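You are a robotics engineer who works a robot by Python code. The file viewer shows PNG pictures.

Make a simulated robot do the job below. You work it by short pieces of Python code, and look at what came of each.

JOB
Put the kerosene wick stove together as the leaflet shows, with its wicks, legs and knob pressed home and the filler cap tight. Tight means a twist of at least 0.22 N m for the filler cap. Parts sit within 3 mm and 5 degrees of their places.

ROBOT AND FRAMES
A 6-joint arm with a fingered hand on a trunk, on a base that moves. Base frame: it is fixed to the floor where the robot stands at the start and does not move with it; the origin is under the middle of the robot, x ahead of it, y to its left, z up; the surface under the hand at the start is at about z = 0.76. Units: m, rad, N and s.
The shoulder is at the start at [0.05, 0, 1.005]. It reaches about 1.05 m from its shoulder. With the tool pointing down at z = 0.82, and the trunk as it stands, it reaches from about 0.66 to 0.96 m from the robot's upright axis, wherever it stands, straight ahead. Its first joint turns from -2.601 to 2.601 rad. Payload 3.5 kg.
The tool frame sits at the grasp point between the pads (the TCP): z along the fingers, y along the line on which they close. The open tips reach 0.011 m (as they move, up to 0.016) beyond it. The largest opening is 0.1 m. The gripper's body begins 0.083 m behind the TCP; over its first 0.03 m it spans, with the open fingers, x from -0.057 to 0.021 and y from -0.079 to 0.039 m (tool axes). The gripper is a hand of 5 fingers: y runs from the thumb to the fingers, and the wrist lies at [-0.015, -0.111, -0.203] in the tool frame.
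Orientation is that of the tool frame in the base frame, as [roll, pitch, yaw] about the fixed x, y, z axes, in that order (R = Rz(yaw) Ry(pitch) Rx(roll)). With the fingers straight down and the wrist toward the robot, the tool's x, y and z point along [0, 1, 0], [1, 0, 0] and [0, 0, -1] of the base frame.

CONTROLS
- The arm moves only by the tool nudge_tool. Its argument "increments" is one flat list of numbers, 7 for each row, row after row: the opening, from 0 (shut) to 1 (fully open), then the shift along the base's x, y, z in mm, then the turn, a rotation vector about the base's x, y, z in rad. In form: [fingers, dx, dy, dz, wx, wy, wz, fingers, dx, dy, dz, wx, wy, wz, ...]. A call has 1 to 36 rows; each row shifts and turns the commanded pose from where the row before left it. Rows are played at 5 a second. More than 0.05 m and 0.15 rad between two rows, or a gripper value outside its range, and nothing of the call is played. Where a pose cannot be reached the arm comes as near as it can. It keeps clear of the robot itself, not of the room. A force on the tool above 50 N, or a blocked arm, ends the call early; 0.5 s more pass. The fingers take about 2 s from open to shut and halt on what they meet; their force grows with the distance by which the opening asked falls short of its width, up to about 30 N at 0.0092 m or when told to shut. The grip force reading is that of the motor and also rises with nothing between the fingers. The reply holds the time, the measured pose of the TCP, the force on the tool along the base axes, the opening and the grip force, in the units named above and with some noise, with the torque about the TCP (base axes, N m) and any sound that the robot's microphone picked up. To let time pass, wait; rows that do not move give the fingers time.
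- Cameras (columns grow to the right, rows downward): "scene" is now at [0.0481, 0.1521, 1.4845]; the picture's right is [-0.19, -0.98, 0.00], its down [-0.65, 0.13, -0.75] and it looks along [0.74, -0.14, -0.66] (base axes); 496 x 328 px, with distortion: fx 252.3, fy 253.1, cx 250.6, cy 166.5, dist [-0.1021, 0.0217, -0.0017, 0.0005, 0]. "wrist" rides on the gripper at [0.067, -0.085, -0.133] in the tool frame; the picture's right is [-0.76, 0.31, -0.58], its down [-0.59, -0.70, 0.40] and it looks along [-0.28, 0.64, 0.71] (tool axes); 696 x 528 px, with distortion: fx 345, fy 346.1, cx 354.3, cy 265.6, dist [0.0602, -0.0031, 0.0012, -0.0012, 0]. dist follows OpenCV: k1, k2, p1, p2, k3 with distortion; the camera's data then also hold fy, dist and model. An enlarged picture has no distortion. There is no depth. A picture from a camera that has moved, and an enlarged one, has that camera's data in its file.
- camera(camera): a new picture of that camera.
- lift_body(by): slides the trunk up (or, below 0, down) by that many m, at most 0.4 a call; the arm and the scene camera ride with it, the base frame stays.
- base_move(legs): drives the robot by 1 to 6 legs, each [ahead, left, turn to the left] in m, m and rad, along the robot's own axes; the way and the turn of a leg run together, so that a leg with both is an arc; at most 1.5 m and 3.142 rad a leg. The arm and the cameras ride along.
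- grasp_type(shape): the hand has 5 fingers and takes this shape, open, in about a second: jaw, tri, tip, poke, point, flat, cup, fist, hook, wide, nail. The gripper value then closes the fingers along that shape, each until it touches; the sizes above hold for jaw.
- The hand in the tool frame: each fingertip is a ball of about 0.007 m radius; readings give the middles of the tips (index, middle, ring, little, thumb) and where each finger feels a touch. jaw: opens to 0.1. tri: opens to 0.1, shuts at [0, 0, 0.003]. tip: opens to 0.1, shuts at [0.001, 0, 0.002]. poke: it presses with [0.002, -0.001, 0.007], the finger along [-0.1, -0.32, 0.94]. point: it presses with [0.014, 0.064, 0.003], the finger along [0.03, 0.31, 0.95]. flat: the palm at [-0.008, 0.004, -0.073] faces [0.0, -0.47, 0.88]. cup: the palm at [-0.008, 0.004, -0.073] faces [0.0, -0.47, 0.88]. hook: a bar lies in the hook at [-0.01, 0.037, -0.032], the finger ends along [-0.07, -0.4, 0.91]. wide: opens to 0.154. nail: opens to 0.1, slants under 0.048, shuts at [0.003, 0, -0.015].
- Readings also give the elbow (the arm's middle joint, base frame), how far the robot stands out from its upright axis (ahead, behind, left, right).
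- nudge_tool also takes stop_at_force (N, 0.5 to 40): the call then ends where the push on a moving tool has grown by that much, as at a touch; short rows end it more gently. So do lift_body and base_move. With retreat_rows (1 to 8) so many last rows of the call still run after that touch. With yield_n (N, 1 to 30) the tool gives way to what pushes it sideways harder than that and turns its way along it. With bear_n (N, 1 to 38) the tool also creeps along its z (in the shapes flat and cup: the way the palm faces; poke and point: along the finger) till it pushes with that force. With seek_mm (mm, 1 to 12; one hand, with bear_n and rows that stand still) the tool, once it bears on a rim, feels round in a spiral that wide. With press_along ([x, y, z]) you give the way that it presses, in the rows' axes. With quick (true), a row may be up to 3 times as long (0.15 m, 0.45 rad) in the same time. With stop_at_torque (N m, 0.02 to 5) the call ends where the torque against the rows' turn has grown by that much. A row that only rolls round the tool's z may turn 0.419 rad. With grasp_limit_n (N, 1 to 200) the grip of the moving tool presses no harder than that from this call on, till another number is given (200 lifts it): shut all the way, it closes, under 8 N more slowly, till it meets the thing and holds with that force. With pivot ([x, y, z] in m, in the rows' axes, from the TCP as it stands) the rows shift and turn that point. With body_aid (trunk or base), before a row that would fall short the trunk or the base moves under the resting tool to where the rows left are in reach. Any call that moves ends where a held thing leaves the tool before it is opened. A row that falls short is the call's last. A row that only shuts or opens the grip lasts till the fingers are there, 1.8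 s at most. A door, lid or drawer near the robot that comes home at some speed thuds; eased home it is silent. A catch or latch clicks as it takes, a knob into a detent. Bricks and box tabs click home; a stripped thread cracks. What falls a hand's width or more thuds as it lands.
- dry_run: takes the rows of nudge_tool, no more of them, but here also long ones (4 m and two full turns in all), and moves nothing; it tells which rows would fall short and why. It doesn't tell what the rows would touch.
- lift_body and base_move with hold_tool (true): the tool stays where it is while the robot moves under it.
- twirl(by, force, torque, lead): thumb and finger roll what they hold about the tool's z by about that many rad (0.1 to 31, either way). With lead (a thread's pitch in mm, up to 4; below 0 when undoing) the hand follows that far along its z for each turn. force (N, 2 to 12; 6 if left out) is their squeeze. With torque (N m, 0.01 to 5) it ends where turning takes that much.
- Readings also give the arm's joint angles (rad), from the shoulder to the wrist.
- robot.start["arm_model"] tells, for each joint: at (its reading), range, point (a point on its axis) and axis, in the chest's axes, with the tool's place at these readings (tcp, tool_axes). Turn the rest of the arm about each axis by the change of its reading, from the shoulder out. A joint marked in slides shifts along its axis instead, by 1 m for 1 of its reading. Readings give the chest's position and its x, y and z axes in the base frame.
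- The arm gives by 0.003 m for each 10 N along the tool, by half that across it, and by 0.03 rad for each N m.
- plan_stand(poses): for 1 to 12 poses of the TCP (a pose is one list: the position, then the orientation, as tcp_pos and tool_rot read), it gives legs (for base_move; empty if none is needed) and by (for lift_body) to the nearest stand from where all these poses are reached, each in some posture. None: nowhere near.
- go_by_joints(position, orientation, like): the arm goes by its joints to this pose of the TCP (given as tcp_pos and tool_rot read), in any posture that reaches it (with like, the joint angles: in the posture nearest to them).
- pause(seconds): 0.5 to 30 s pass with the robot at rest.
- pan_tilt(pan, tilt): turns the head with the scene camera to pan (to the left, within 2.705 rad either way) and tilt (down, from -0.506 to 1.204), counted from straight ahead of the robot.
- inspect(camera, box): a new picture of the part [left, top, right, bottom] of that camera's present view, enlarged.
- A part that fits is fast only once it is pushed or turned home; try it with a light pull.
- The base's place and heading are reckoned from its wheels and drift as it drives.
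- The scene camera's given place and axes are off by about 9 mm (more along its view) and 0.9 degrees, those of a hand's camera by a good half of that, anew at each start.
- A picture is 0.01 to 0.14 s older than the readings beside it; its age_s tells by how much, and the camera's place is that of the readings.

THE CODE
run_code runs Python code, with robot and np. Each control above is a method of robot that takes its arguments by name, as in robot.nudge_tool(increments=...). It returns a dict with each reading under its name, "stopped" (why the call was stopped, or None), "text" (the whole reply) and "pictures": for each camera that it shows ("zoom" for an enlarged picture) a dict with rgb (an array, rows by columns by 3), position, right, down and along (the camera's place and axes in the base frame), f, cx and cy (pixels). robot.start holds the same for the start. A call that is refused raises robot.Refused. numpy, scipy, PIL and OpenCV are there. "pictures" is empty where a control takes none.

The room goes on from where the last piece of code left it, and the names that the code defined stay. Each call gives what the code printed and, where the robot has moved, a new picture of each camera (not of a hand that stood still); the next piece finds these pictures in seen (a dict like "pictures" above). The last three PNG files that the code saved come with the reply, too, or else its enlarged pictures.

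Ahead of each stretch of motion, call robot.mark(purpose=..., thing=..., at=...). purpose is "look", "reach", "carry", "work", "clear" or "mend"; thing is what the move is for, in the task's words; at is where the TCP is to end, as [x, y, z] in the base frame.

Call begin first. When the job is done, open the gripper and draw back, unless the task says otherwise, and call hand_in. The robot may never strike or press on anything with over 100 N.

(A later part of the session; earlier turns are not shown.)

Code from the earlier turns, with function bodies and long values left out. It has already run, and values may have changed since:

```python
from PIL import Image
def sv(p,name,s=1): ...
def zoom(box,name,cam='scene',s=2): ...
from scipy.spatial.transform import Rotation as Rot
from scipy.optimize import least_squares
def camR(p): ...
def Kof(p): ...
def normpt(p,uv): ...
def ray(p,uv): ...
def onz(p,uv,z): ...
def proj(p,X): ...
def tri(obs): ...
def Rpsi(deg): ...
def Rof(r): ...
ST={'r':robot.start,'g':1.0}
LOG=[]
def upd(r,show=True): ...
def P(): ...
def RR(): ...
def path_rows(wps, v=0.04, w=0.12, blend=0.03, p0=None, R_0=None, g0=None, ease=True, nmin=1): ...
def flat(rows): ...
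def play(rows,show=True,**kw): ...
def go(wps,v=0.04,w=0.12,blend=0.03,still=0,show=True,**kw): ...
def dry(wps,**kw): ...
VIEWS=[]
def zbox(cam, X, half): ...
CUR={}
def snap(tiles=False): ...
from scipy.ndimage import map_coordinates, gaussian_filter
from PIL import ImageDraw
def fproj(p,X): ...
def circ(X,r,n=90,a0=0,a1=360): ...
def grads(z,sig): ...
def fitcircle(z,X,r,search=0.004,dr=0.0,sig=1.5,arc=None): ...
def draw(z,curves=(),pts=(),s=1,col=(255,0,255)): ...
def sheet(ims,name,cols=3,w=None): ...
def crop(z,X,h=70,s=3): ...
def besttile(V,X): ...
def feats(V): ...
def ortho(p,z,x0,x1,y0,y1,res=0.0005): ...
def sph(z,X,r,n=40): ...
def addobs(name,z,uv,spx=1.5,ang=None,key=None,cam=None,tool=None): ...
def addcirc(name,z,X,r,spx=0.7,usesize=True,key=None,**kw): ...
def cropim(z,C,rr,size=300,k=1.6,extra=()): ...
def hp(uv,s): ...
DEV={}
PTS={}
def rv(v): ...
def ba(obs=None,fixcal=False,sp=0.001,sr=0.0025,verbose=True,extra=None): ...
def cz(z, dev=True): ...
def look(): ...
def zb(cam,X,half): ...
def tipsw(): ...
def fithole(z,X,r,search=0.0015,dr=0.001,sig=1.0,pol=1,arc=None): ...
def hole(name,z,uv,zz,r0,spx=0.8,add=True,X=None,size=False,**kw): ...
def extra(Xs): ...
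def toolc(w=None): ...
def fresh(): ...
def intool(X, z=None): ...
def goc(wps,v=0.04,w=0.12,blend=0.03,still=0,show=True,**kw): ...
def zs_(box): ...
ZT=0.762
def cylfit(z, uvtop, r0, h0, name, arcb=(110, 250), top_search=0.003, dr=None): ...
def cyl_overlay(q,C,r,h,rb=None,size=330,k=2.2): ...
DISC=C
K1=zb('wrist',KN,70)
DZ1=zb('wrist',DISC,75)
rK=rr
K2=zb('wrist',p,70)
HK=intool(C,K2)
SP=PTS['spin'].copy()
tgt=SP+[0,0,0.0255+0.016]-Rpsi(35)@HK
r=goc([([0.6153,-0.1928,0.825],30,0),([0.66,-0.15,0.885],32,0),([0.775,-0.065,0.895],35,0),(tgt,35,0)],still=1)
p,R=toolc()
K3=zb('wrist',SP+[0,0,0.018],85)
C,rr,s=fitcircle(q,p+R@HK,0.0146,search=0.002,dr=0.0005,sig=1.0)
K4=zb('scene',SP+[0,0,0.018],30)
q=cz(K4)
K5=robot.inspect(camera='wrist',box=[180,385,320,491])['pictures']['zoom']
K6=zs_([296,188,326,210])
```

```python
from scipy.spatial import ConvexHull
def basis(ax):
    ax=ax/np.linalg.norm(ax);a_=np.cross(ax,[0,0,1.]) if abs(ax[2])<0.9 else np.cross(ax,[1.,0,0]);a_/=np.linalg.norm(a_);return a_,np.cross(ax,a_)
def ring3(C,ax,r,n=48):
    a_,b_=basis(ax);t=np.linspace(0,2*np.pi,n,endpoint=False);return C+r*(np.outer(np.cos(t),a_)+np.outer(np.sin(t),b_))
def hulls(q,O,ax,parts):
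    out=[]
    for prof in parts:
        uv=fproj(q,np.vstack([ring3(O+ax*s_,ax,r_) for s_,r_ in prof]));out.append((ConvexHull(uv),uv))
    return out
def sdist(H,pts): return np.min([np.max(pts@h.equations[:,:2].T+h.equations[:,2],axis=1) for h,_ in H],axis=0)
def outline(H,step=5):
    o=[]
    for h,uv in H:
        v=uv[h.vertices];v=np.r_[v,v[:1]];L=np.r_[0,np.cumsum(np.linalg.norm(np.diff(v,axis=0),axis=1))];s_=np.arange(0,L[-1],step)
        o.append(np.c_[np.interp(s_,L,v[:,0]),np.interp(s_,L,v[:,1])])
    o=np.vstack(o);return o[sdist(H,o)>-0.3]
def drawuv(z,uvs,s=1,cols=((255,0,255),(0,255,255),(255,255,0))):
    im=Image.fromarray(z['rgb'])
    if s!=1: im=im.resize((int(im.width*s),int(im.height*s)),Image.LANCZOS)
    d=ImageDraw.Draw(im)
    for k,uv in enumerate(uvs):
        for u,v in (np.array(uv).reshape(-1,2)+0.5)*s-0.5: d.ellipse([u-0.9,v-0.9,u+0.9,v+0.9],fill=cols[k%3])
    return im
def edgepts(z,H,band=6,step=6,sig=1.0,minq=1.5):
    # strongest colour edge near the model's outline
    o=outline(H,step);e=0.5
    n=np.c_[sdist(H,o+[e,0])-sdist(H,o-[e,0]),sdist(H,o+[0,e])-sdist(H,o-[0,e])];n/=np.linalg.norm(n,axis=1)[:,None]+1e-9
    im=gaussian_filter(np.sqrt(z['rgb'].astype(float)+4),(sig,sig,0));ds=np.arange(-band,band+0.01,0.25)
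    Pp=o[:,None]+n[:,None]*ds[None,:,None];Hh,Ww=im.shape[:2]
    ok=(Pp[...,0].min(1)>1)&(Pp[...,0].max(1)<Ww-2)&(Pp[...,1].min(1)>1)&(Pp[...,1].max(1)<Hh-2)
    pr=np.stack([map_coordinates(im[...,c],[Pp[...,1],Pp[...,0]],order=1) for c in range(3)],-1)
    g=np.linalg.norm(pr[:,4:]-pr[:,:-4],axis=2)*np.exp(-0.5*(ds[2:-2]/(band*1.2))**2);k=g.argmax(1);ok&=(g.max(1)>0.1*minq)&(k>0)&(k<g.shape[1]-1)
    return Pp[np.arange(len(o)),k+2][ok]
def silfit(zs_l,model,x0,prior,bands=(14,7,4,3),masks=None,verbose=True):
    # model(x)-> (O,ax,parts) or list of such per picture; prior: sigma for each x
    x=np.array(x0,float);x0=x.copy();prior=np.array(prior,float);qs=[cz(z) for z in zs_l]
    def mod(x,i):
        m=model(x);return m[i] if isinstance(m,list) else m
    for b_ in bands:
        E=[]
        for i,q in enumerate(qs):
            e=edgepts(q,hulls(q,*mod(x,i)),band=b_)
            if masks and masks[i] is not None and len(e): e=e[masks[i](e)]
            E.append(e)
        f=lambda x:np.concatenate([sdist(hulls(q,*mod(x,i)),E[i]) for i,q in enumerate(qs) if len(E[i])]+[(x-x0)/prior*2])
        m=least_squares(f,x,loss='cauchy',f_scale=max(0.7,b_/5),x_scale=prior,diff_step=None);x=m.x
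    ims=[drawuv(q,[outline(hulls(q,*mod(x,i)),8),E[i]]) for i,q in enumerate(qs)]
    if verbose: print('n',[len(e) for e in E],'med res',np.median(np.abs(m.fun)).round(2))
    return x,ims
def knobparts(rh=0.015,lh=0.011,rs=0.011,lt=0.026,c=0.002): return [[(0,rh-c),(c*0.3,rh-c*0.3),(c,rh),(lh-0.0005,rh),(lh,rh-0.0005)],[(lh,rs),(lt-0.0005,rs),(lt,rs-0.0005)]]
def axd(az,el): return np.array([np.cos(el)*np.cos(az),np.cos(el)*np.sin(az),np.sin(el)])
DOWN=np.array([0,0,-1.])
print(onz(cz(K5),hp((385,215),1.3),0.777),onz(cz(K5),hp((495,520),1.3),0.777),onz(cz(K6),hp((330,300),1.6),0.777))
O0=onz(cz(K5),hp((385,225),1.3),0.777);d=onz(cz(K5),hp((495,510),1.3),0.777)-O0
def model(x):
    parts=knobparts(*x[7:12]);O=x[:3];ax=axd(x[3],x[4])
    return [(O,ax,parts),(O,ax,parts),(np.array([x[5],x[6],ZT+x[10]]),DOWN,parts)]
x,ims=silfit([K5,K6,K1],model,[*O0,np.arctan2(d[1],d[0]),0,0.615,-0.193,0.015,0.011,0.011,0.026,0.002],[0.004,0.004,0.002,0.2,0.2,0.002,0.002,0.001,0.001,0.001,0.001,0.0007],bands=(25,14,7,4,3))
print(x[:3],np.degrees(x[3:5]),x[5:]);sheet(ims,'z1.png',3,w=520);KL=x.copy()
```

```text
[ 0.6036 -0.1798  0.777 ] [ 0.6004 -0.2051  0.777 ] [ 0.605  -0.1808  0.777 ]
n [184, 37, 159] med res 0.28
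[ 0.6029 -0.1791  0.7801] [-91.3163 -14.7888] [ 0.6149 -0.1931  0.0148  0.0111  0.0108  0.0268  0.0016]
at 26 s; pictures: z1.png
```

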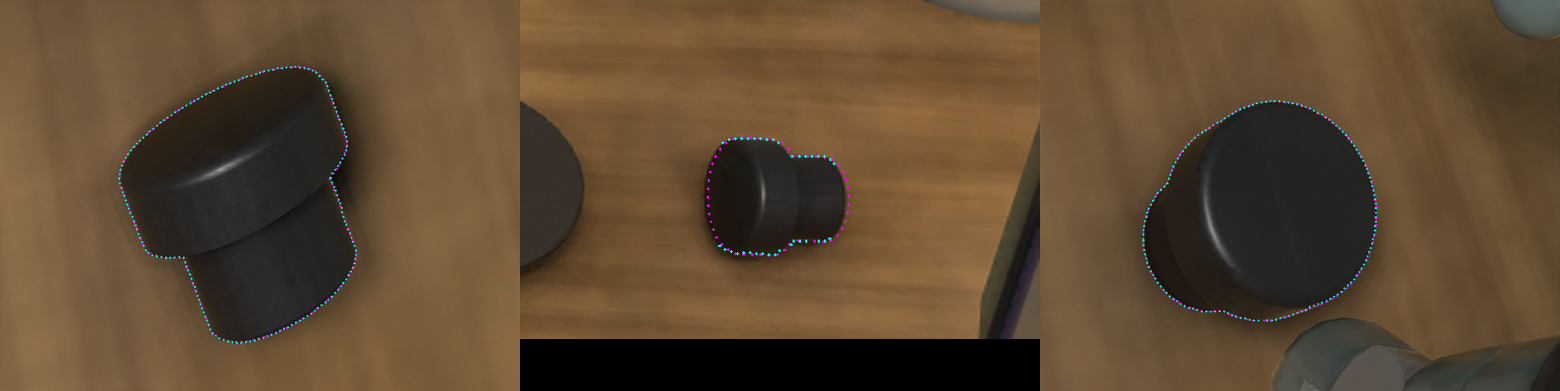

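```python
KP=knobparts(*KL[7:12]);KO=KL[:3].copy();KA=axd(KL[3],KL[4])
def Rgrasp(al):
    hz=np.array([np.cos(KL[3]),np.sin(KL[3]),0]);y=np.cross([0,0,1.],hz);z=np.sin(np.radians(al))*hz+np.cos(np.radians(al))*DOWN
    return np.c_[np.cross(y,z),y,z]
RG=Rgrasp(35);print(RG)
def align(a_,b_):
    v=np.cross(a_,b_);s=np.linalg.norm(v);return rv(v/s*np.arctan2(s,a_@b_)) if s>1e-9 else np.eye(3)
RP=align(KA,DOWN)@RG;print(RP)
PG=KO+KA*0.006-RG@[0.001,0,0.003]
def eul(R): return list(Rot.from_matrix(R).as_euler('xyz'))
dry([(PG-RG[:,2]*0.04,RG,0.5),(PG,RG,0.5)])
for yaw in (0,15,30):
    Rp=Rot.from_euler('z',yaw,degrees=True).as_matrix()@RP
    print(yaw,robot.plan_stand(poses=[[*PG,*eul(RG)],[*(PG-RG[:,2]*0.04),*eul(RG)],[*(SP+[0,0,0.04]),*eul(Rp)],[*(SP+[0,0,0.0]),*eul(Rp)]])['text'])
```

```text
[[ 0.0188  0.9997 -0.0132]
 [ 0.8189 -0.023  -0.5734]
 [-0.5736  0.     -0.8192]]
[[ 0.0175  0.9997  0.0148]
 [ 0.7635 -0.023   0.6454]
 [ 0.6456  0.     -0.7637]]
would fall short: row 2, 3, 4 (row 2: joint 3 at its end (1 is at the shoulder); short by 0.01 m and 0.122 rad; the last pose is in reach with the trunk moved by 0.15 m; with body_aid the robot looks for a place from which the rows are in reach)
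fingertips at the last pose, as now bent (base frame): [[0.608, -0.177, 0.775], [0.609, -0.194, 0.783], [0.588, -0.179, 0.827], [0.588, -0.182, 0.84], [0.596, -0.185, 0.778]]
0 legs: [[0.0, -0.225, 0.0]]
by: 0.1
15 legs: [[0.075, -0.3, 0.0]]
by: 0.2
30 legs: [[0.075, -0.375, 0.0]]
by: 0.1
at 26 s; pictures: scene, wrist
```

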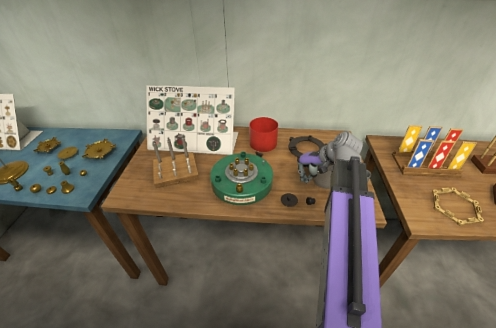

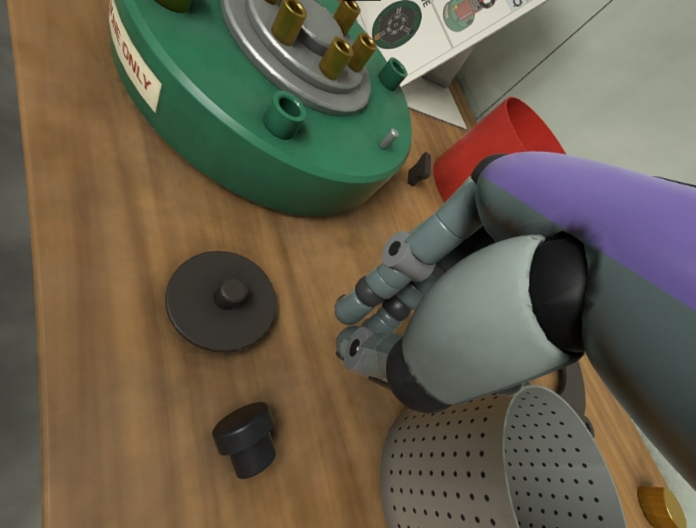

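```python
def Rz(d): return Rot.from_euler('z',d,degrees=True).as_matrix()
for al in (35,42):
  RG=Rgrasp(al);RP=align(KA,DOWN)@RG
  for yaw in (0,-15,-30,-45):
    Rp=Rz(yaw)@RP
    print(al,yaw,robot.plan_stand(poses=[[*PG,*eul(RG)],[*(PG-RG[:,2]*0.04),*eul(RG)],[*(SP+[0,0,0.04]),*eul(Rp)],[*(SP+[0,0,0.0]),*eul(Rp)]])['text'].replace('\n',' '))
    rows=path_rows([(SP+[0,0,0.05],Rp,0),(SP+[0,0,0.005],Rp,0)],v=0.2,w=0.5,blend=0);print('    ',robot.dry_run(increments=flat(rows))['text'].split('\n')[0])
```

```text
35 0 legs: [[0.0, -0.225, 0.0]] by: 0.1
     every row is in reach
35 -15 legs: [] by: 0.2
     every row is in reach
35 -30 legs: [] by: 0.2
     every row is in reach
35 -45 legs: [[-0.075, 0.0, 0.0]] by: 0.0
     every row is in reach
42 0 legs: [[0.0, -0.075, 0.0]] by: 0.2
     every row is in reach
42 -15 legs: [] by: 0.2
     every row is in reach
42 -30 legs: [] by: 0.2
     every row is in reach
42 -45 legs: [[-0.075, 0.0, 0.0]] by: 0.0
     every row is in reach
at 26 s; pictures: scene, wrist
```

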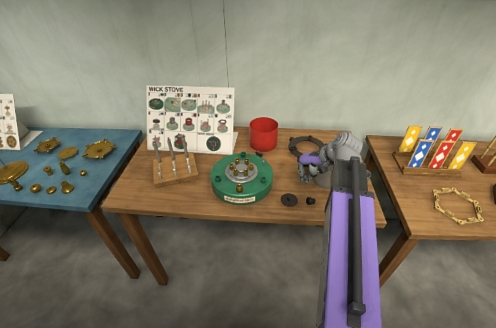

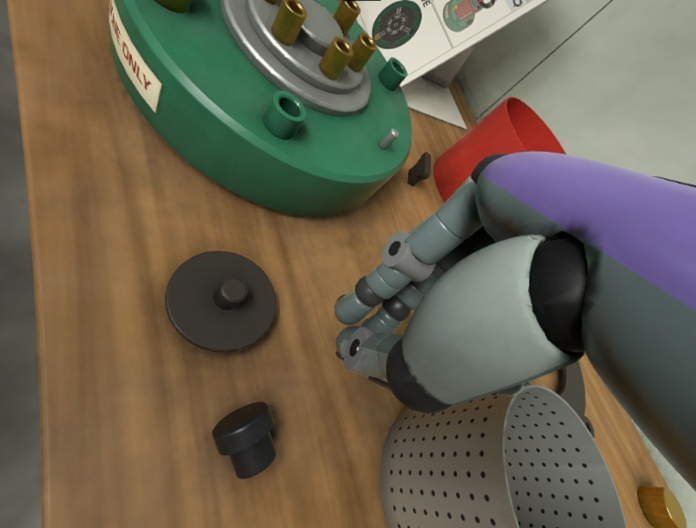

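```python
RG=Rgrasp(38);RP=align(KA,DOWN)@RG;PG=KO+KA*0.006-RG@[0.001,0,0.003]
robot.mark(purpose='mend',thing='knob',at=[float(v) for v in PG])
r=upd(robot.grasp_type(shape='tip'));ST['g']=1.0;print(r['fingertips'])
r=upd(robot.lift_body(by=0.18,hold_tool=True));print(r['trunk travel left (down, up)'],r['chest position'])
dry([(PG-RG[:,2]*0.035+[0,0,0.005],RG,0.5),(PG,RG,0.5)])
```

```text
t 26.8 p [ 0.6392 -0.1686  0.858 ] tilt/psi [ 0.34  0.09 31.12] F [-0.2, 0.1, -0.1] T [0.0, 0.03, 0.01] gap 0.0983 gf 0.2 STOP: None
[[0.0014, 0.0541, 0.0004], [-0.0088, -0.0118, -0.0292], [-0.0232, -0.0171, -0.0401], [-0.0333, -0.0154, -0.0487], [-0.0003, -0.0552, 0.0034]]
t 30.1 p [ 0.6389 -0.1686  0.8564] tilt/psi [ 0.34  0.09 31.07] F [0.0, -0.7, 0.7] T [0.01, 0.05, 0.01] gap 0.0997 gf 0.1 STOP: None
[-0.68, 0.03] [0.0016, 0.0005, 1.1867]
every row is in reach
fingertips at the last pose, as now bent (base frame): [[0.66, -0.185, 0.783], [0.593, -0.171, 0.813], [0.587, -0.176, 0.829], [0.589, -0.179, 0.841], [0.546, -0.184, 0.78]]
at 30 s; pictures: scene, wrist
```

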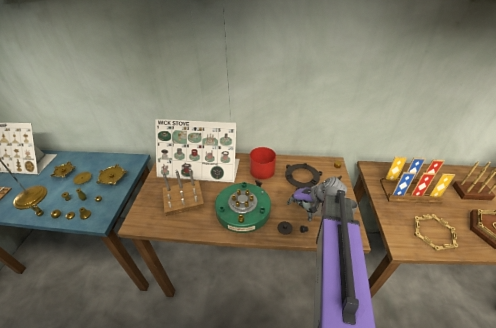

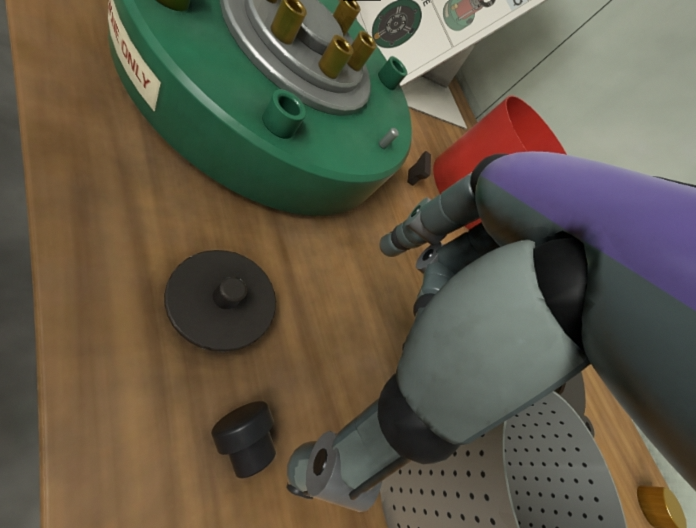

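```python
r=goc([(PG-RG[:,2]*0.03+[0,0,0.003],RG,0.48)],still=2);print(r['fingertips'])
V=look();p,R=toolc()
K7=zb('wrist',KO+KA*0.012,70)
def kfit(zl,O,ax,prior=(0.002,0.002,0.002,0.08,0.08),bands=(20,10,5,3),parts=None,masks=None):
    parts=KP if parts is None else parts;a_,b_=basis(ax)
    def md(x):
        d=ax+x[3]*a_+x[4]*b_;return (x[:3],d/np.linalg.norm(d),parts)
    x,ims=silfit(zl,md,[*O,0,0],prior,bands=bands,masks=masks);O_,ax_,_=md(x);return O_,ax_,ims
O,ax,ims=kfit([K7],KO,KA,prior=(0.002,0.002,0.0007,0.08,0.02));print(O,ax,O-KO,KA);ims[0].save('z1.png')
print('in tool',intool(O+ax*0.006,K7))
```

```text
t 32.8 p [ 0.603  -0.166   0.8083] tilt/psi [-37.99  -0.39  -1.29] F [-0.4, -1.1, 0.0] T [-0.02, 0.03, 0.02] gap 0.0475 gf 0.1 STOP: None
   cam-based [ 0.603  -0.1648  0.8088] [-38.17  -0.39  -1.25] err mm [-0.2  0.6  0.6]
[[-0.0004, 0.0303, 0.0038], [-0.009, -0.012, -0.0323], [-0.024, -0.0168, -0.0409], [-0.0334, -0.016, -0.0492], [0.0004, -0.0324, 0.0035]]
view 15 cam in tool [  66.5  -85.1 -133.9]
n [160] med res 0.39
[ 0.6029 -0.1777  0.7793] [-0.0239 -0.9704 -0.2402] [ 0.0001  0.0014 -0.0008] [-0.0222 -0.9666 -0.2553]
in tool [ 0.0044 -0.      0.0359]
at 33 s; pictures: scene, wrist, z1.png
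```

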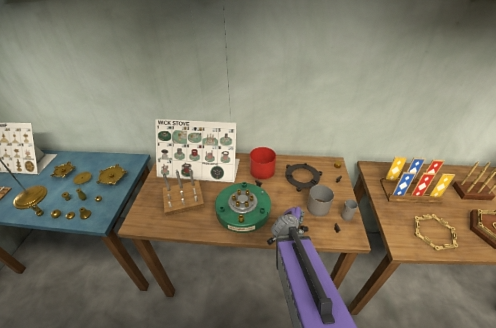

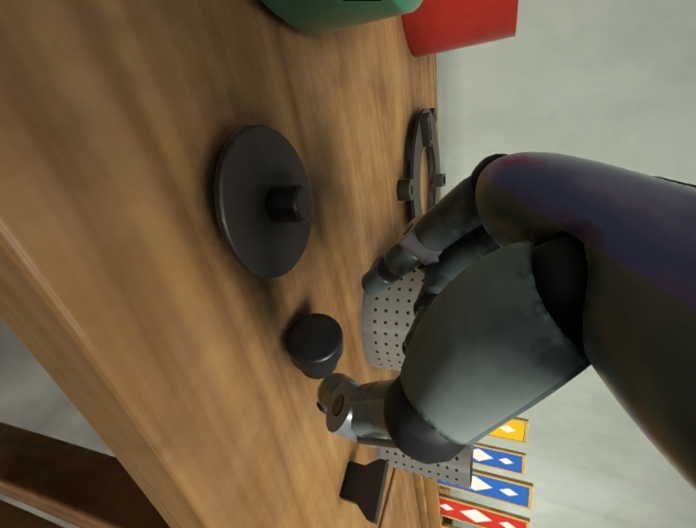

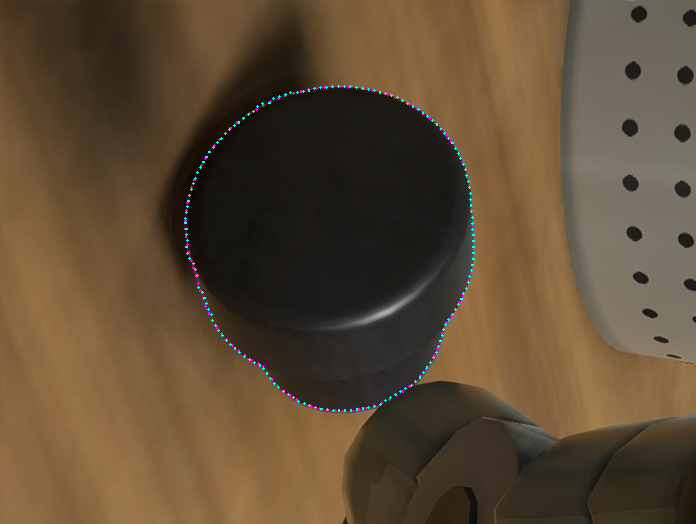

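```python
ht=intool(O+ax*0.006,K7);p,R=toolc()
tgt=p+R@(ht-[0.0003,-0.0008,0.0033])
r=goc([(tgt,R,0.42)],v=0.015,still=1);print(r['fingertips'])
V=look();p,R=toolc()
K8=zb('wrist',p,70)
O,ax,ims=kfit([K8],O,ax,prior=(0.002,0.002,0.001,0.08,0.02));ims[0].save('z1.png')
ht=intool(O+ax*0.006,K8);print('in tool',ht,O,ax)
```

```text
t 34.1 p [ 0.6035 -0.1818  0.7813] tilt/psi [-37.93  -0.21  -1.2 ] F [0.3, 0.6, 0.5] T [-0.02, -0.01, 0.01] gap 0.0381 gf 0.1 STOP: None
   cam-based [ 0.6051 -0.1803  0.7808] [-38.03  -0.36  -1.2 ] err mm [1.5 1.5 0.2]
[[0.0006, 0.027, 0.0036], [-0.009, -0.012, -0.0323], [-0.024, -0.0168, -0.0409], [-0.0334, -0.016, -0.0492], [-0.0002, -0.029, 0.0031]]
view 16 cam in tool [  67.4  -83.6 -133.3]
n [171] med res 0.4
in tool [ 0.001  -0.0014  0.0042] [ 0.6038 -0.1762  0.7783] [-0.022  -0.9706 -0.2396]
at 34 s; pictures: scene, wrist, z1.png
```

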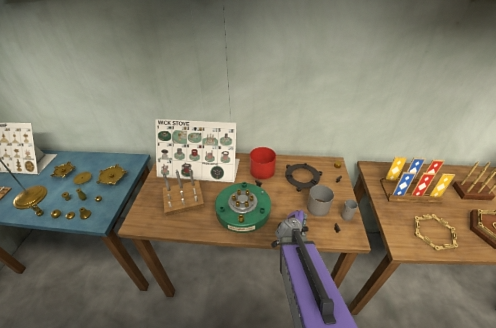

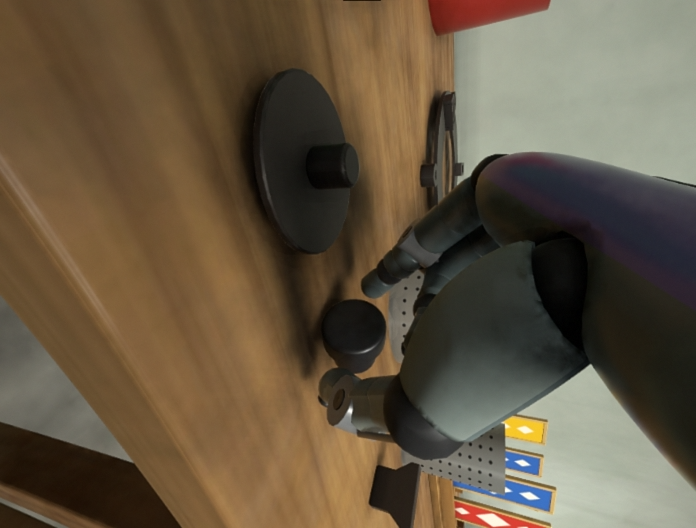

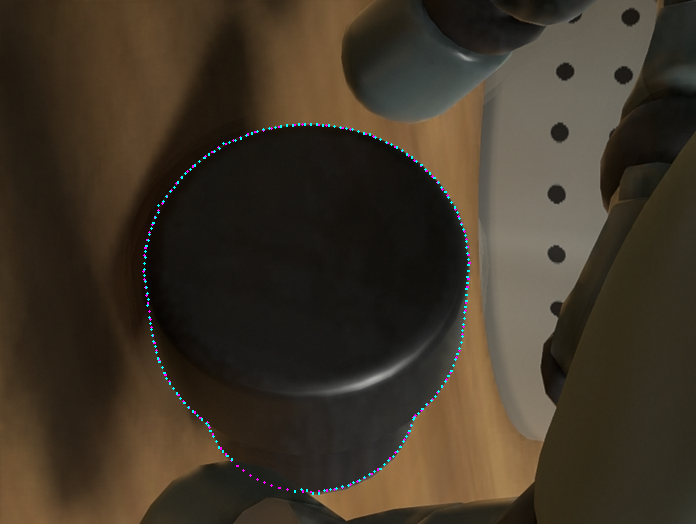

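```python
r=play([[0.42,0,0,-0.8,0,0,0],[0,0,0,0,0,0,0],[0,0,0,0,0,0,0],[0,0,0,0,0,0,0]],grasp_limit_n=10);print(r['fingertips'],r.get('touch'))
V=look();p,R=toolc()
K9=zb('wrist',p,70)
O,ax,ims=kfit([K9],p+R@ht-ax*0.006,ax,prior=(0.002,0.002,0.001,0.08,0.04));ims[0].save('z1.png')
ht=intool(O+ax*0.006,K9);print('in tool',ht,O,ax)
```

```text
t 36.0 p [ 0.6043 -0.1808  0.7791] tilt/psi [-37.93  -0.43  -1.25] F [-0.3, 0.3, 0.1] T [-0.02, -0.01, -0.01] gap 0.025 gf 9.8 STOP: None
[[0.0002, 0.0171, 0.0023], [-0.0087, -0.0157, -0.044], [-0.0244, -0.0199, -0.0511], [-0.0323, -0.0182, -0.0616], [0.0002, -0.0224, 0.0021]] [[0.0008, 0.0119, 0.0044], None, None, None, [0.0007, -0.0158, 0.0025]]
view 17 cam in tool [  65.7  -83.9 -133.3]
n [132] med res 0.34
in tool [ 0.     -0.0026  0.0037] [ 0.6028 -0.177   0.778 ] [-0.0266 -0.9628 -0.2689]
at 36 s; pictures: scene, wrist, z1.png
```

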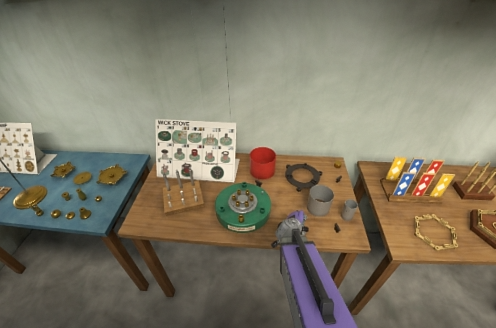

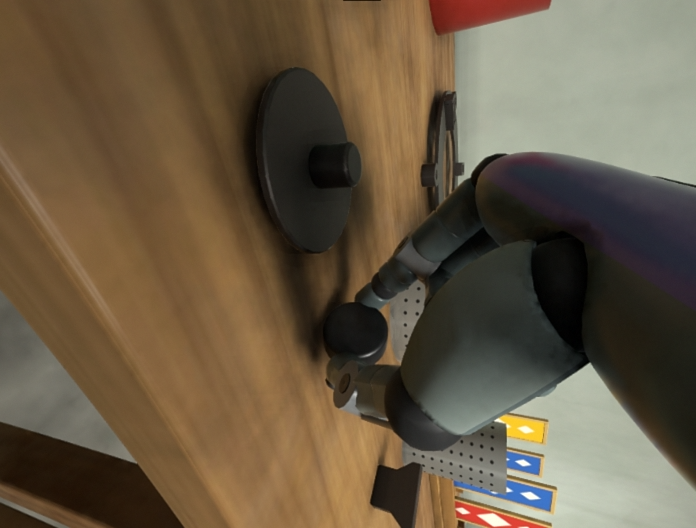

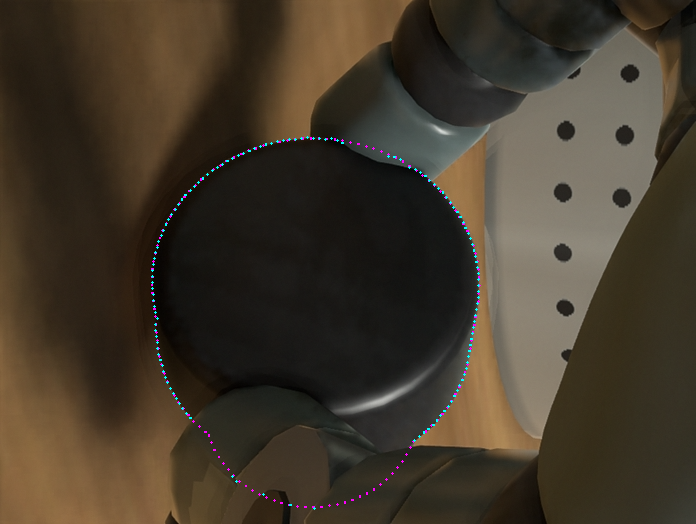

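```python
HKO=intool(O,K9);HKA=toolc()[1].T@ax
r=play([[0,0,0,3,0,0,0],[0,0,0,5,0,0,0],[0,0,0,6,0,0,0],[0,0,0,4,0,0,0]]);print(r['fingertips'],r.get('touch'))
V=look();p,R=toolc()
K9=zb('wrist',p,70)
O,ax,ims=kfit([K9],p+R@HKO,R@HKA,prior=(0.002,0.002,0.002,0.08,0.08));ims[0].save('z1.png')
print(intool(O,K9),HKO,R.T@ax,HKA)
```

```text
t 37.3 p [ 0.6046 -0.182   0.7983] tilt/psi [-37.87  -0.21  -1.26] F [0.0, 0.0, 0.4] T [0.0, -0.02, -0.01] gap 0.0275 gf 10.9 STOP: None
[[0.0002, 0.0171, 0.0023], [-0.0079, -0.0149, -0.0494], [-0.0233, -0.018, -0.0556], [-0.0321, -0.0169, -0.0629], [0.0002, -0.0224, 0.0021]] [[0.0002, 0.0121, 0.0038], None, None, None, [0.0013, -0.0171, 0.0031]]
view 18 cam in tool [  67.   -85.8 -132. ]
n [133] med res 0.31
[ 0.0038 -0.0027 -0.0013] [ 0.0036 -0.0026 -0.0011] [-0.5907 -0.0162  0.8068] [-0.5934 -0.0066  0.8049]
at 37 s; pictures: scene, wrist, z1.png
```

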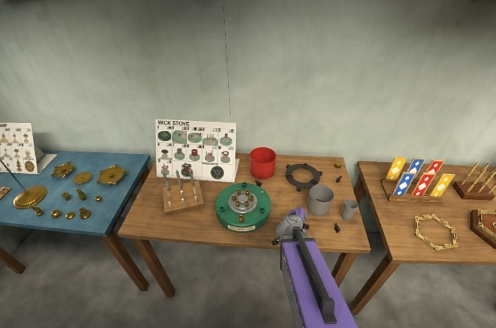

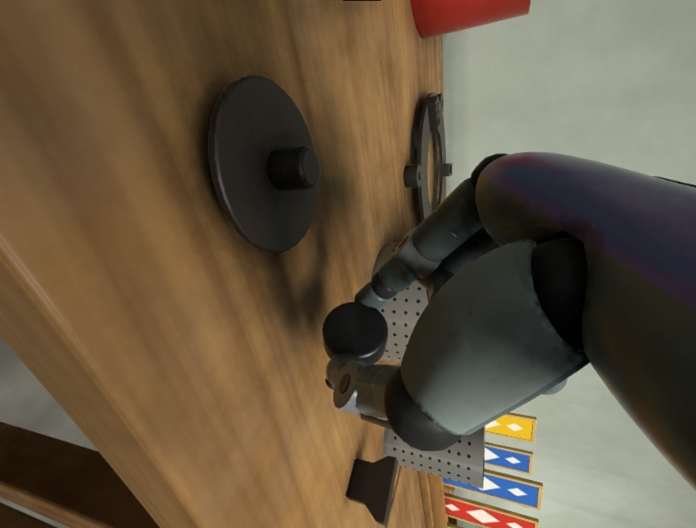

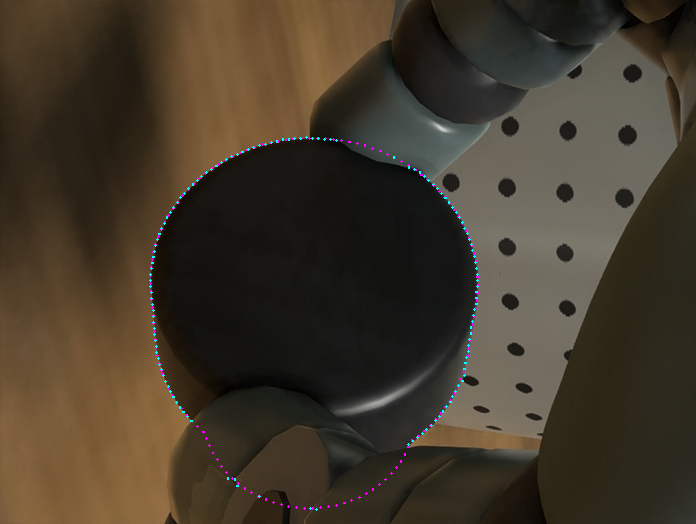

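```python
HKO=intool(O,K9);HKA=R.T@ax
RP=Rz(-10)@align(R@HKA,DOWN)@R
HKB=HKO+HKA*KL[10]
def mkmodel(c,hd):
    M={}
    for i in range(6): a_=np.radians(hd+90-60*i);M['t%d'%i]=np.array([c[0]+0.03817*np.cos(a_),c[1]+0.03817*np.sin(a_),c[2]])
    for n,da,dz in [('sockF',0,-0.01995),('sockL',120,-0.01995),('sockR',-120,-0.01995),('neck',180,-0.0239),('spin',-60,-0.0197)]:
        a_=np.radians(hd+da);M[n]=np.array([c[0]+0.09925*np.cos(a_),c[1]+0.09925*np.sin(a_),c[2]+dz])
    M['c']=np.array(c,float);M['hd']=hd
    return M
TM=mkmodel([0.76425,0.0432,0.8574],-13.53)
print({k:((TM[k]-PTS[k])*1e3).round(2).tolist() for k in PTS if k in TM})
SP=TM['spin']
t1_=SP+[0,-0.022,0.022]-RP@HKB
Rm=rv(Rot.from_matrix(RP@R.T).as_rotvec()*0.25)@R;Rm2=rv(Rot.from_matrix(RP@R.T).as_rotvec()*0.8)@R
wps=[([0.61,-0.178,0.85],Rm,0),([0.72,-0.125,0.905],Rm2,0),(t1_,RP,0)]
dry(wps+[(SP+[0,0,-0.017]-RP@HKB,RP,0)])
robot.mark(purpose='carry',thing='knob',at=[float(v) for v in SP+[0,0,-0.012]-RP@HKB])
r=goc(wps,v=0.03,still=1);print(r['fingertips'],r.get('touch'))
V=look()
```

```text
{'sockF': [0.09, 0.08, -0.01], 'spin': [-0.1, 0.19, 0.01], 't1': [0.07, -0.0, 0.0], 't2': [0.04, 0.06, 0.0], 't3': [0.01, 0.05, -0.03], 'neck': [-0.06, -0.22, -0.01], 'sockL': [0.02, -0.11, 0.01], 'sockR': [-0.27, 0.1, 0.0], 't0': [0.16, -0.09, -0.0], 't4': [-0.11, -0.05, -0.01], 't5': [0.03, -0.1, -0.01]}
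every row is in reach
fingertips at the last pose, as now bent (base frame): [[0.811, -0.057, 0.841], [0.771, -0.086, 0.877], [0.764, -0.1, 0.873], [0.763, -0.112, 0.875], [0.772, -0.049, 0.841]]
t 40.5 p [ 0.7946 -0.0769  0.8811] tilt/psi [ 36.1   -0.49 -12.21] F [0.3, -0.4, 0.0] T [0.0, 0.0, -0.01] gap 0.0275 gf 9.7 STOP: None
   cam-based [ 0.7964 -0.077   0.8825] [ 36.08  -0.47 -12.18] err mm [ 1.8 -0.2 -0.7]
[[0.0002, 0.0171, 0.0023], [-0.0079, -0.0149, -0.0494], [-0.0233, -0.018, -0.0556], [-0.0321, -0.0169, -0.0629], [0.0002, -0.0224, 0.0021]] [[0.0008, 0.0117, 0.0035], None, None, None, [0.0012, -0.0166, 0.0033]]
view 19 cam in tool [  66.6  -83.1 -134. ]
at 40 s; pictures: scene, wrist
```

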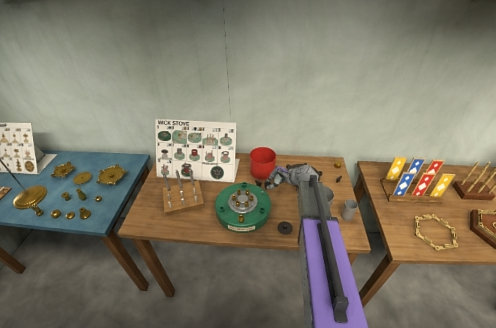

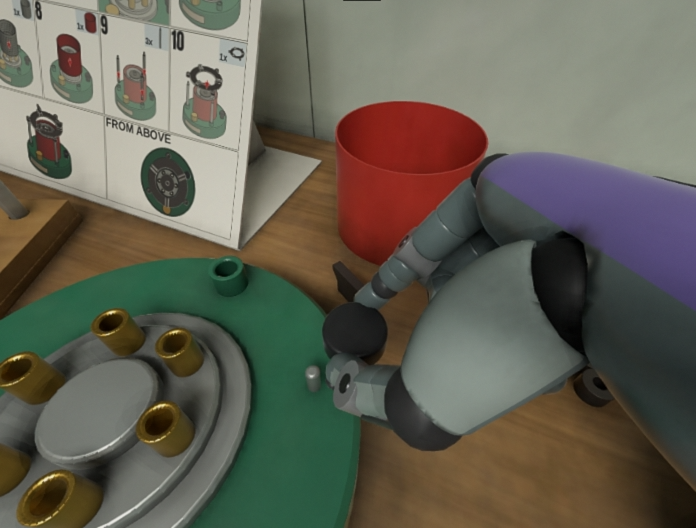

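```python
HR={'t':0.00533,'s':0.0073,'n':0.0087}
def register(names,search=0.002,show=True,half=58,minq=0.2,rot=0.002):
    # correct this view's camera pose so that the tank's bores fit the model
    k=len(VIEWS)-1;DEV.pop(k,None);ob=[];ims=[]
    for n in names:
        z=zb('wrist',TM[n],half);q=cz(z)
        C,rr,s=fithole(q,TM[n],HR[n[0]],search=search,dr=0.0004,sig=1.5)
        ims.append(cropim(q,C,rr,160,2.0))
        if s>minq: ob.append((n,camR(q).T@(C-q['position']),s))
    q=cz(CUR['wrist'],False);R=camR(q);o=q['position']
    def f(x):
        res=[]
        for n,v,s in ob:
            u=(rv(x[3:])@R).T@(TM[n]-o-x[:3]);res+=list((u[:2]/u[2]-v[:2]/v[2])*v[2]/0.00015)
        return np.r_[res,x[:3]/0.0015,x[3:]/rot]
    m=least_squares(f,np.zeros(6),x_scale=1e-3,loss='soft_l1',f_scale=2);DEV[k]=m.x
    if show: print('reg',k,(m.x*1e3).round(2),[(n,round(s,2)) for n,v,s in ob],'res mm',(m.fun[:-6]*0.15).round(2))
    return ims
def inworld(h,z=None):
    z=CUR['wrist'] if z is None else z
    p,R=toolc(z);q=cz(z);q0=cz(z,False);return q['position']+camR(q)@(camR(q0).T@(p+R@np.array(h)-q0['position']))
def toolw(z=None):
    z=CUR['wrist'] if z is None else z
    p,R=toolc(z);q=cz(z);q0=cz(z,False);D=camR(q)@camR(q0).T;return q['position']+D@(p-q0['position']),D@R
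ims=register(['t0','t1','t2','t3','t4','sockF'])
p,R=toolw()
K9=zb('wrist',p,70);K10=zb('scene',p+[0,0,-0.02],25)
O,ax,im2=kfit([K9],p+R@HKO,R@HKA,prior=(0.002,0.002,0.002,0.08,0.08))
print(intool(O,K9),HKO,ax)
q=cz(K9)
sheet([draw(q,[circ(SP-[0,0,0.003],0.0035,30),circ(SP-[0,0,0.0175],0.0035,30)],[SP]),im2[0]],'z1.png')
q=cz(K10);drawuv(q,[outline(hulls(q,O,ax,KP),6),fproj(q,circ(SP-[0,0,0.0175],0.0035,12)),fproj(q,SP)],s=2).save('z2.png')
L1=robot.inspect(camera='wrist',box=[0,90,116,190])['pictures']['zoom'];L2=robot.inspect(camera='wrist',box=[110,135,226,225])['pictures']['zoom']
sheet([Image.fromarray(L1['rgb']),Image.fromarray(L2['rgb'])],'z3.png')
```

```text
reg 19 [-1.13 -0.17 -0.53 -0.27  0.24 -1.6 ] [('t0', np.float64(0.2)), ('t1', np.float64(0.31)), ('t3', np.float64(0.23)), ('sockF', np.float64(0.32))] res mm [ 0.06 -0.06 -0.02  0.   -0.06  0.08  0.03 -0.01]
n [135] med res 0.49
[ 0.0036 -0.0028 -0.0008] [ 0.0038 -0.0027 -0.0013] [ 0.011  -0.003  -0.9999]
at 40 s; pictures: z1.png, z2.png, z3.png
```

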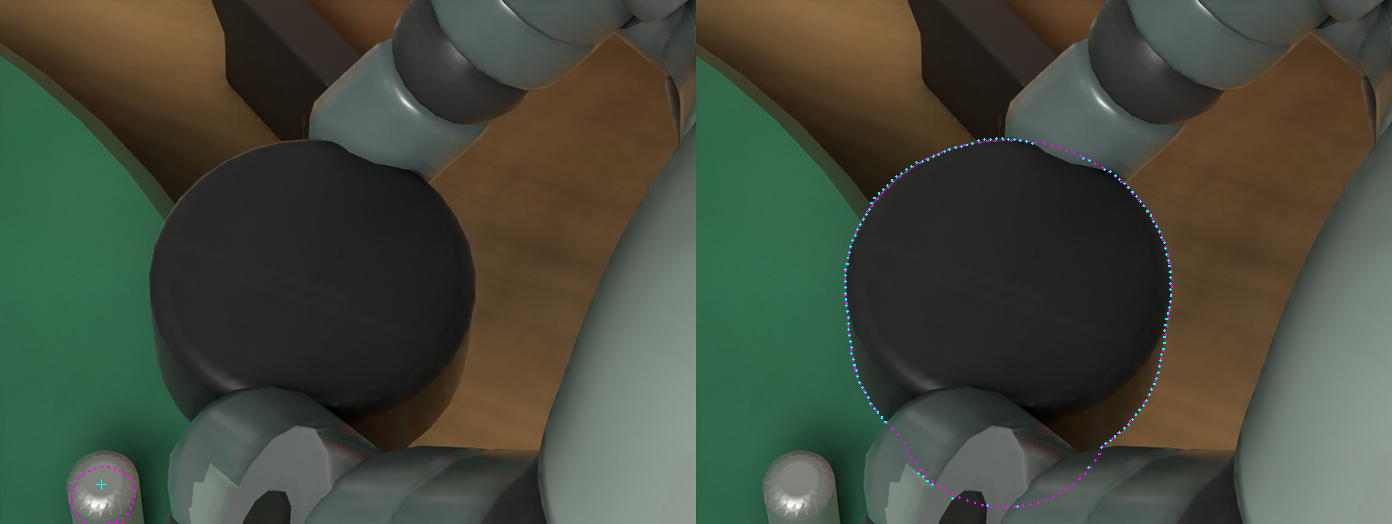

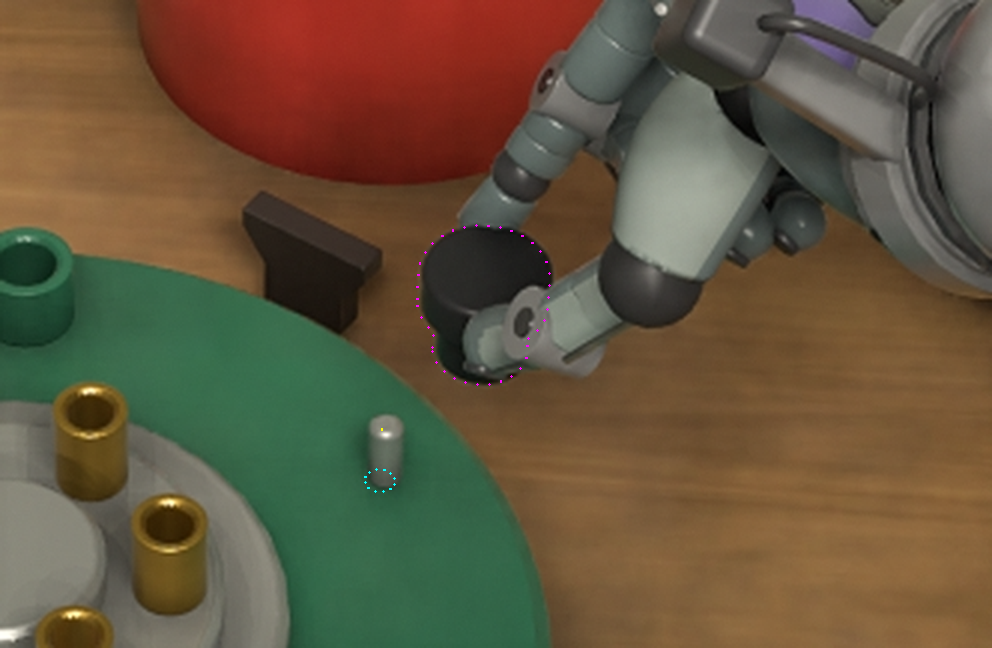

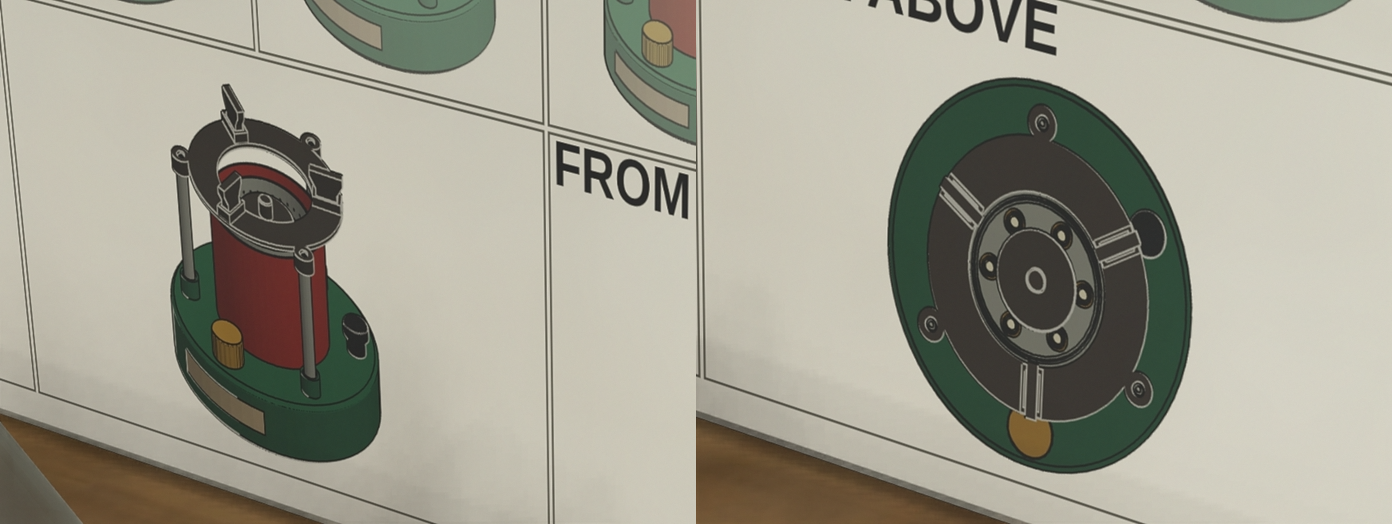

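```python
def gow(wps,v=0.04,w=0.12,blend=0.03,still=0,show=True,**kw):
    # from the registered pose of the last look (the robot must not have moved since)
    p,R=toolw()
    rows=path_rows(wps,v,w,blend,p0=p,R_0=R); rows+= [[rows[-1][0],0,0,0,0,0,0]]*still
    return play(rows,show,**kw)
HKO=(intool(O,K9)+HKO)/2;HKA=(R.T@ax+HKA);HKA/=np.linalg.norm(HKA);HKB=HKO+HKA*KL[10]
SPT=SP+[0,0,0.0012]
RP=align(R@HKA,DOWN)@R
r=gow([(SPT+[0,-0.003,0.012]-RP@HKB,RP,0),(SPT+[0,0,0.004]-RP@HKB,RP,0)],v=0.012,blend=0.005,still=1)
V=look()
ims=register(['t0','t1','t2','t3','t4','sockF'],minq=0.15)
p,R=toolw();print('bottom - spindle',(p+R@HKB-SPT)*1e3,R@HKA)
K10=zb('scene',SPT,22);q=cz(K10)
drawuv(q,[outline(hulls(q,p+R@HKO,R@HKA,KP),6),fproj(q,circ(SP-[0,0,0.0175],0.0039,12)),fproj(q,SPT)],s=2).save('z2.png')
sheet(ims,'z1.png',6)
```

```text
t 41.6 p [ 0.7944 -0.0555  0.8686] tilt/psi [ 36.16  -0.58 -12.39] F [-0.1, 0.9, 0.6] T [0.05, 0.0, -0.02] gap 0.0275 gf 10.6 STOP: None
view 20 cam in tool [  66.5  -84.5 -131.5]
reg 20 [-0.57 -0.12 -0.18  0.27 -0.12 -1.65] [('t0', np.float64(0.2)), ('t1', np.float64(0.3)), ('t2', np.float64(0.17)), ('t3', np.float64(0.24)), ('sockF', np.float64(0.31))] res mm [ 0.04 -0.09 -0.01 -0.03 -0.01  0.07 -0.03  0.07  0.01 -0.02]
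bottom - spindle [0.145  0.3366 5.0553] [ 0.0036 -0.0036 -1.    ]
at 42 s; pictures: scene, wrist, z2.png, z1.png
```

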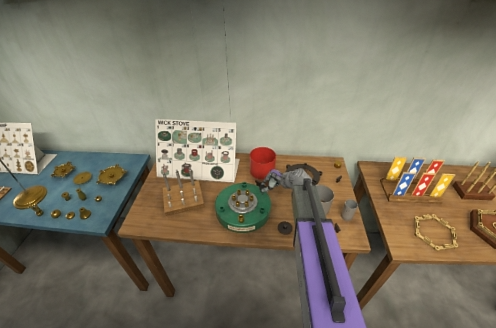

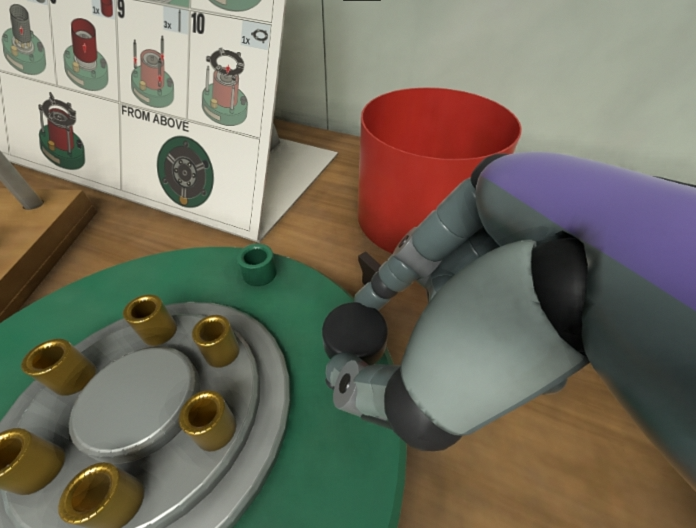

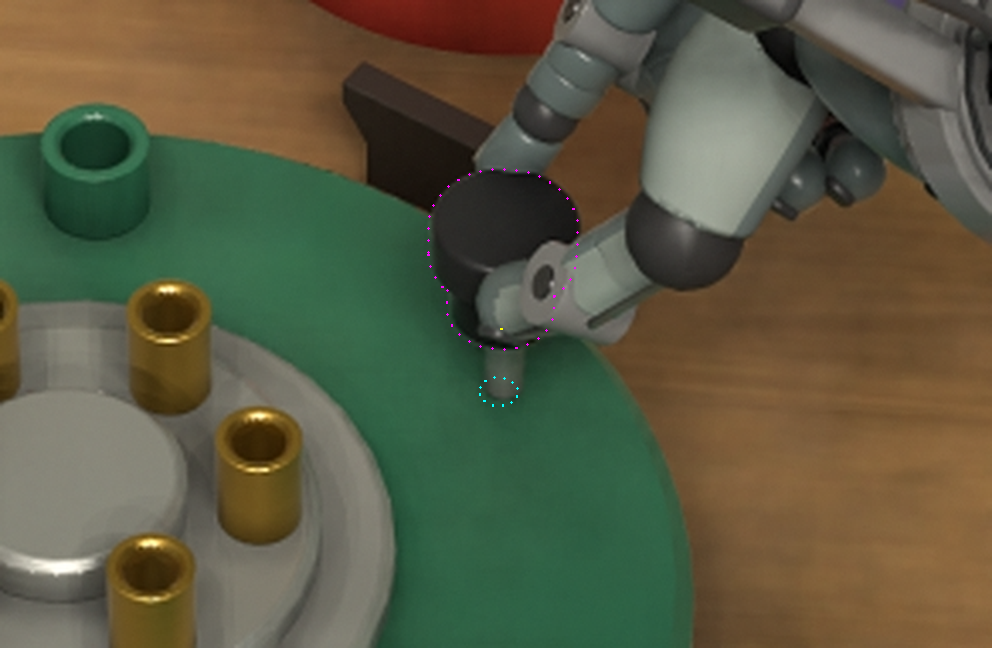

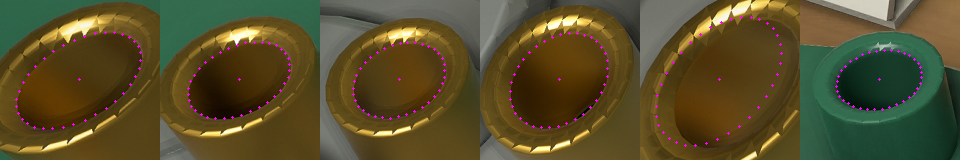

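```python
robot.mark(purpose='work',thing='knob',at=[0.7944,-0.0555,0.846])
rows=[[0,-0.1,-0.3,-2.5,0,0,0]]+[[0,0,0,-2,0,0,0]]*11
r=play(rows,stop_at_force=3.5); print(r['fingertips'], r.get('touch')); print([l for l in r['text'].split('\n') if 'sound' in l or 'heard' in l])
V=look();ims=register(['t0','t1','t2','t3','sockF'],minq=0.15)
p,R=toolw()
K9=zb('wrist',p,70);O,ax,im2=kfit([K9],p+R@HKO,R@HKA,prior=(0.002,0.002,0.002,0.08,0.08))
print('bottom - spindle',(O+ax*KL[10]-SPT)*1e3,ax,intool(O,K9)-HKO)
K10=zb('scene',SPT,22);q=cz(K10)
drawuv(q,[outline(hulls(q,O,ax,KP),6),fproj(q,circ(SP-[0,0,0.0175],0.0039,12)),fproj(q,SPT)],s=2).save('z2.png')
```

```text
t 44.7 p [ 0.7944 -0.0556  0.8485] tilt/psi [ 36.16  -0.58 -12.39] F [0.9, 0.1, 3.0] T [0.03, -0.03, 0.0] gap 0.0269 gf 10.5 STOP: stopped in row 12: the force on the tool changed by as much as was asked; the commanded pose now lies on the row's line, as far along as the tool got
[[0.0008, 0.017, 0.0036], [-0.0079, -0.0149, -0.0494], [-0.0233, -0.018, -0.0556], [-0.0321, -0.0169, -0.0629], [0.0016, -0.0214, 0.0012]] [[0.0012, 0.0124, 0.0041], None, None, None, [0.0011, -0.0155, 0.003]]
['heard: snap']
view 21 cam in tool [  66.1  -85.1 -133.4]
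reg 21 [-0.78  0.34 -1.27 -0.26 -0.2  -1.34] [('t0', np.float64(0.2)), ('t1', np.float64(0.29)), ('t2', np.float64(0.19)), ('t3', np.float64(0.23)), ('sockF', np.float64(0.31))] res mm [ 0.07 -0.04 -0.01 -0.02 -0.04  0.06 -0.04  0.05  0.02 -0.04]
n [130] med res 0.35
bottom - spindle [ -0.4336   0.0755 -14.2355] [ 0.0026  0.0106 -0.9999] [ 0.0006  0.0005 -0.0003]
at 45 s; pictures: scene, wrist, z2.png
```

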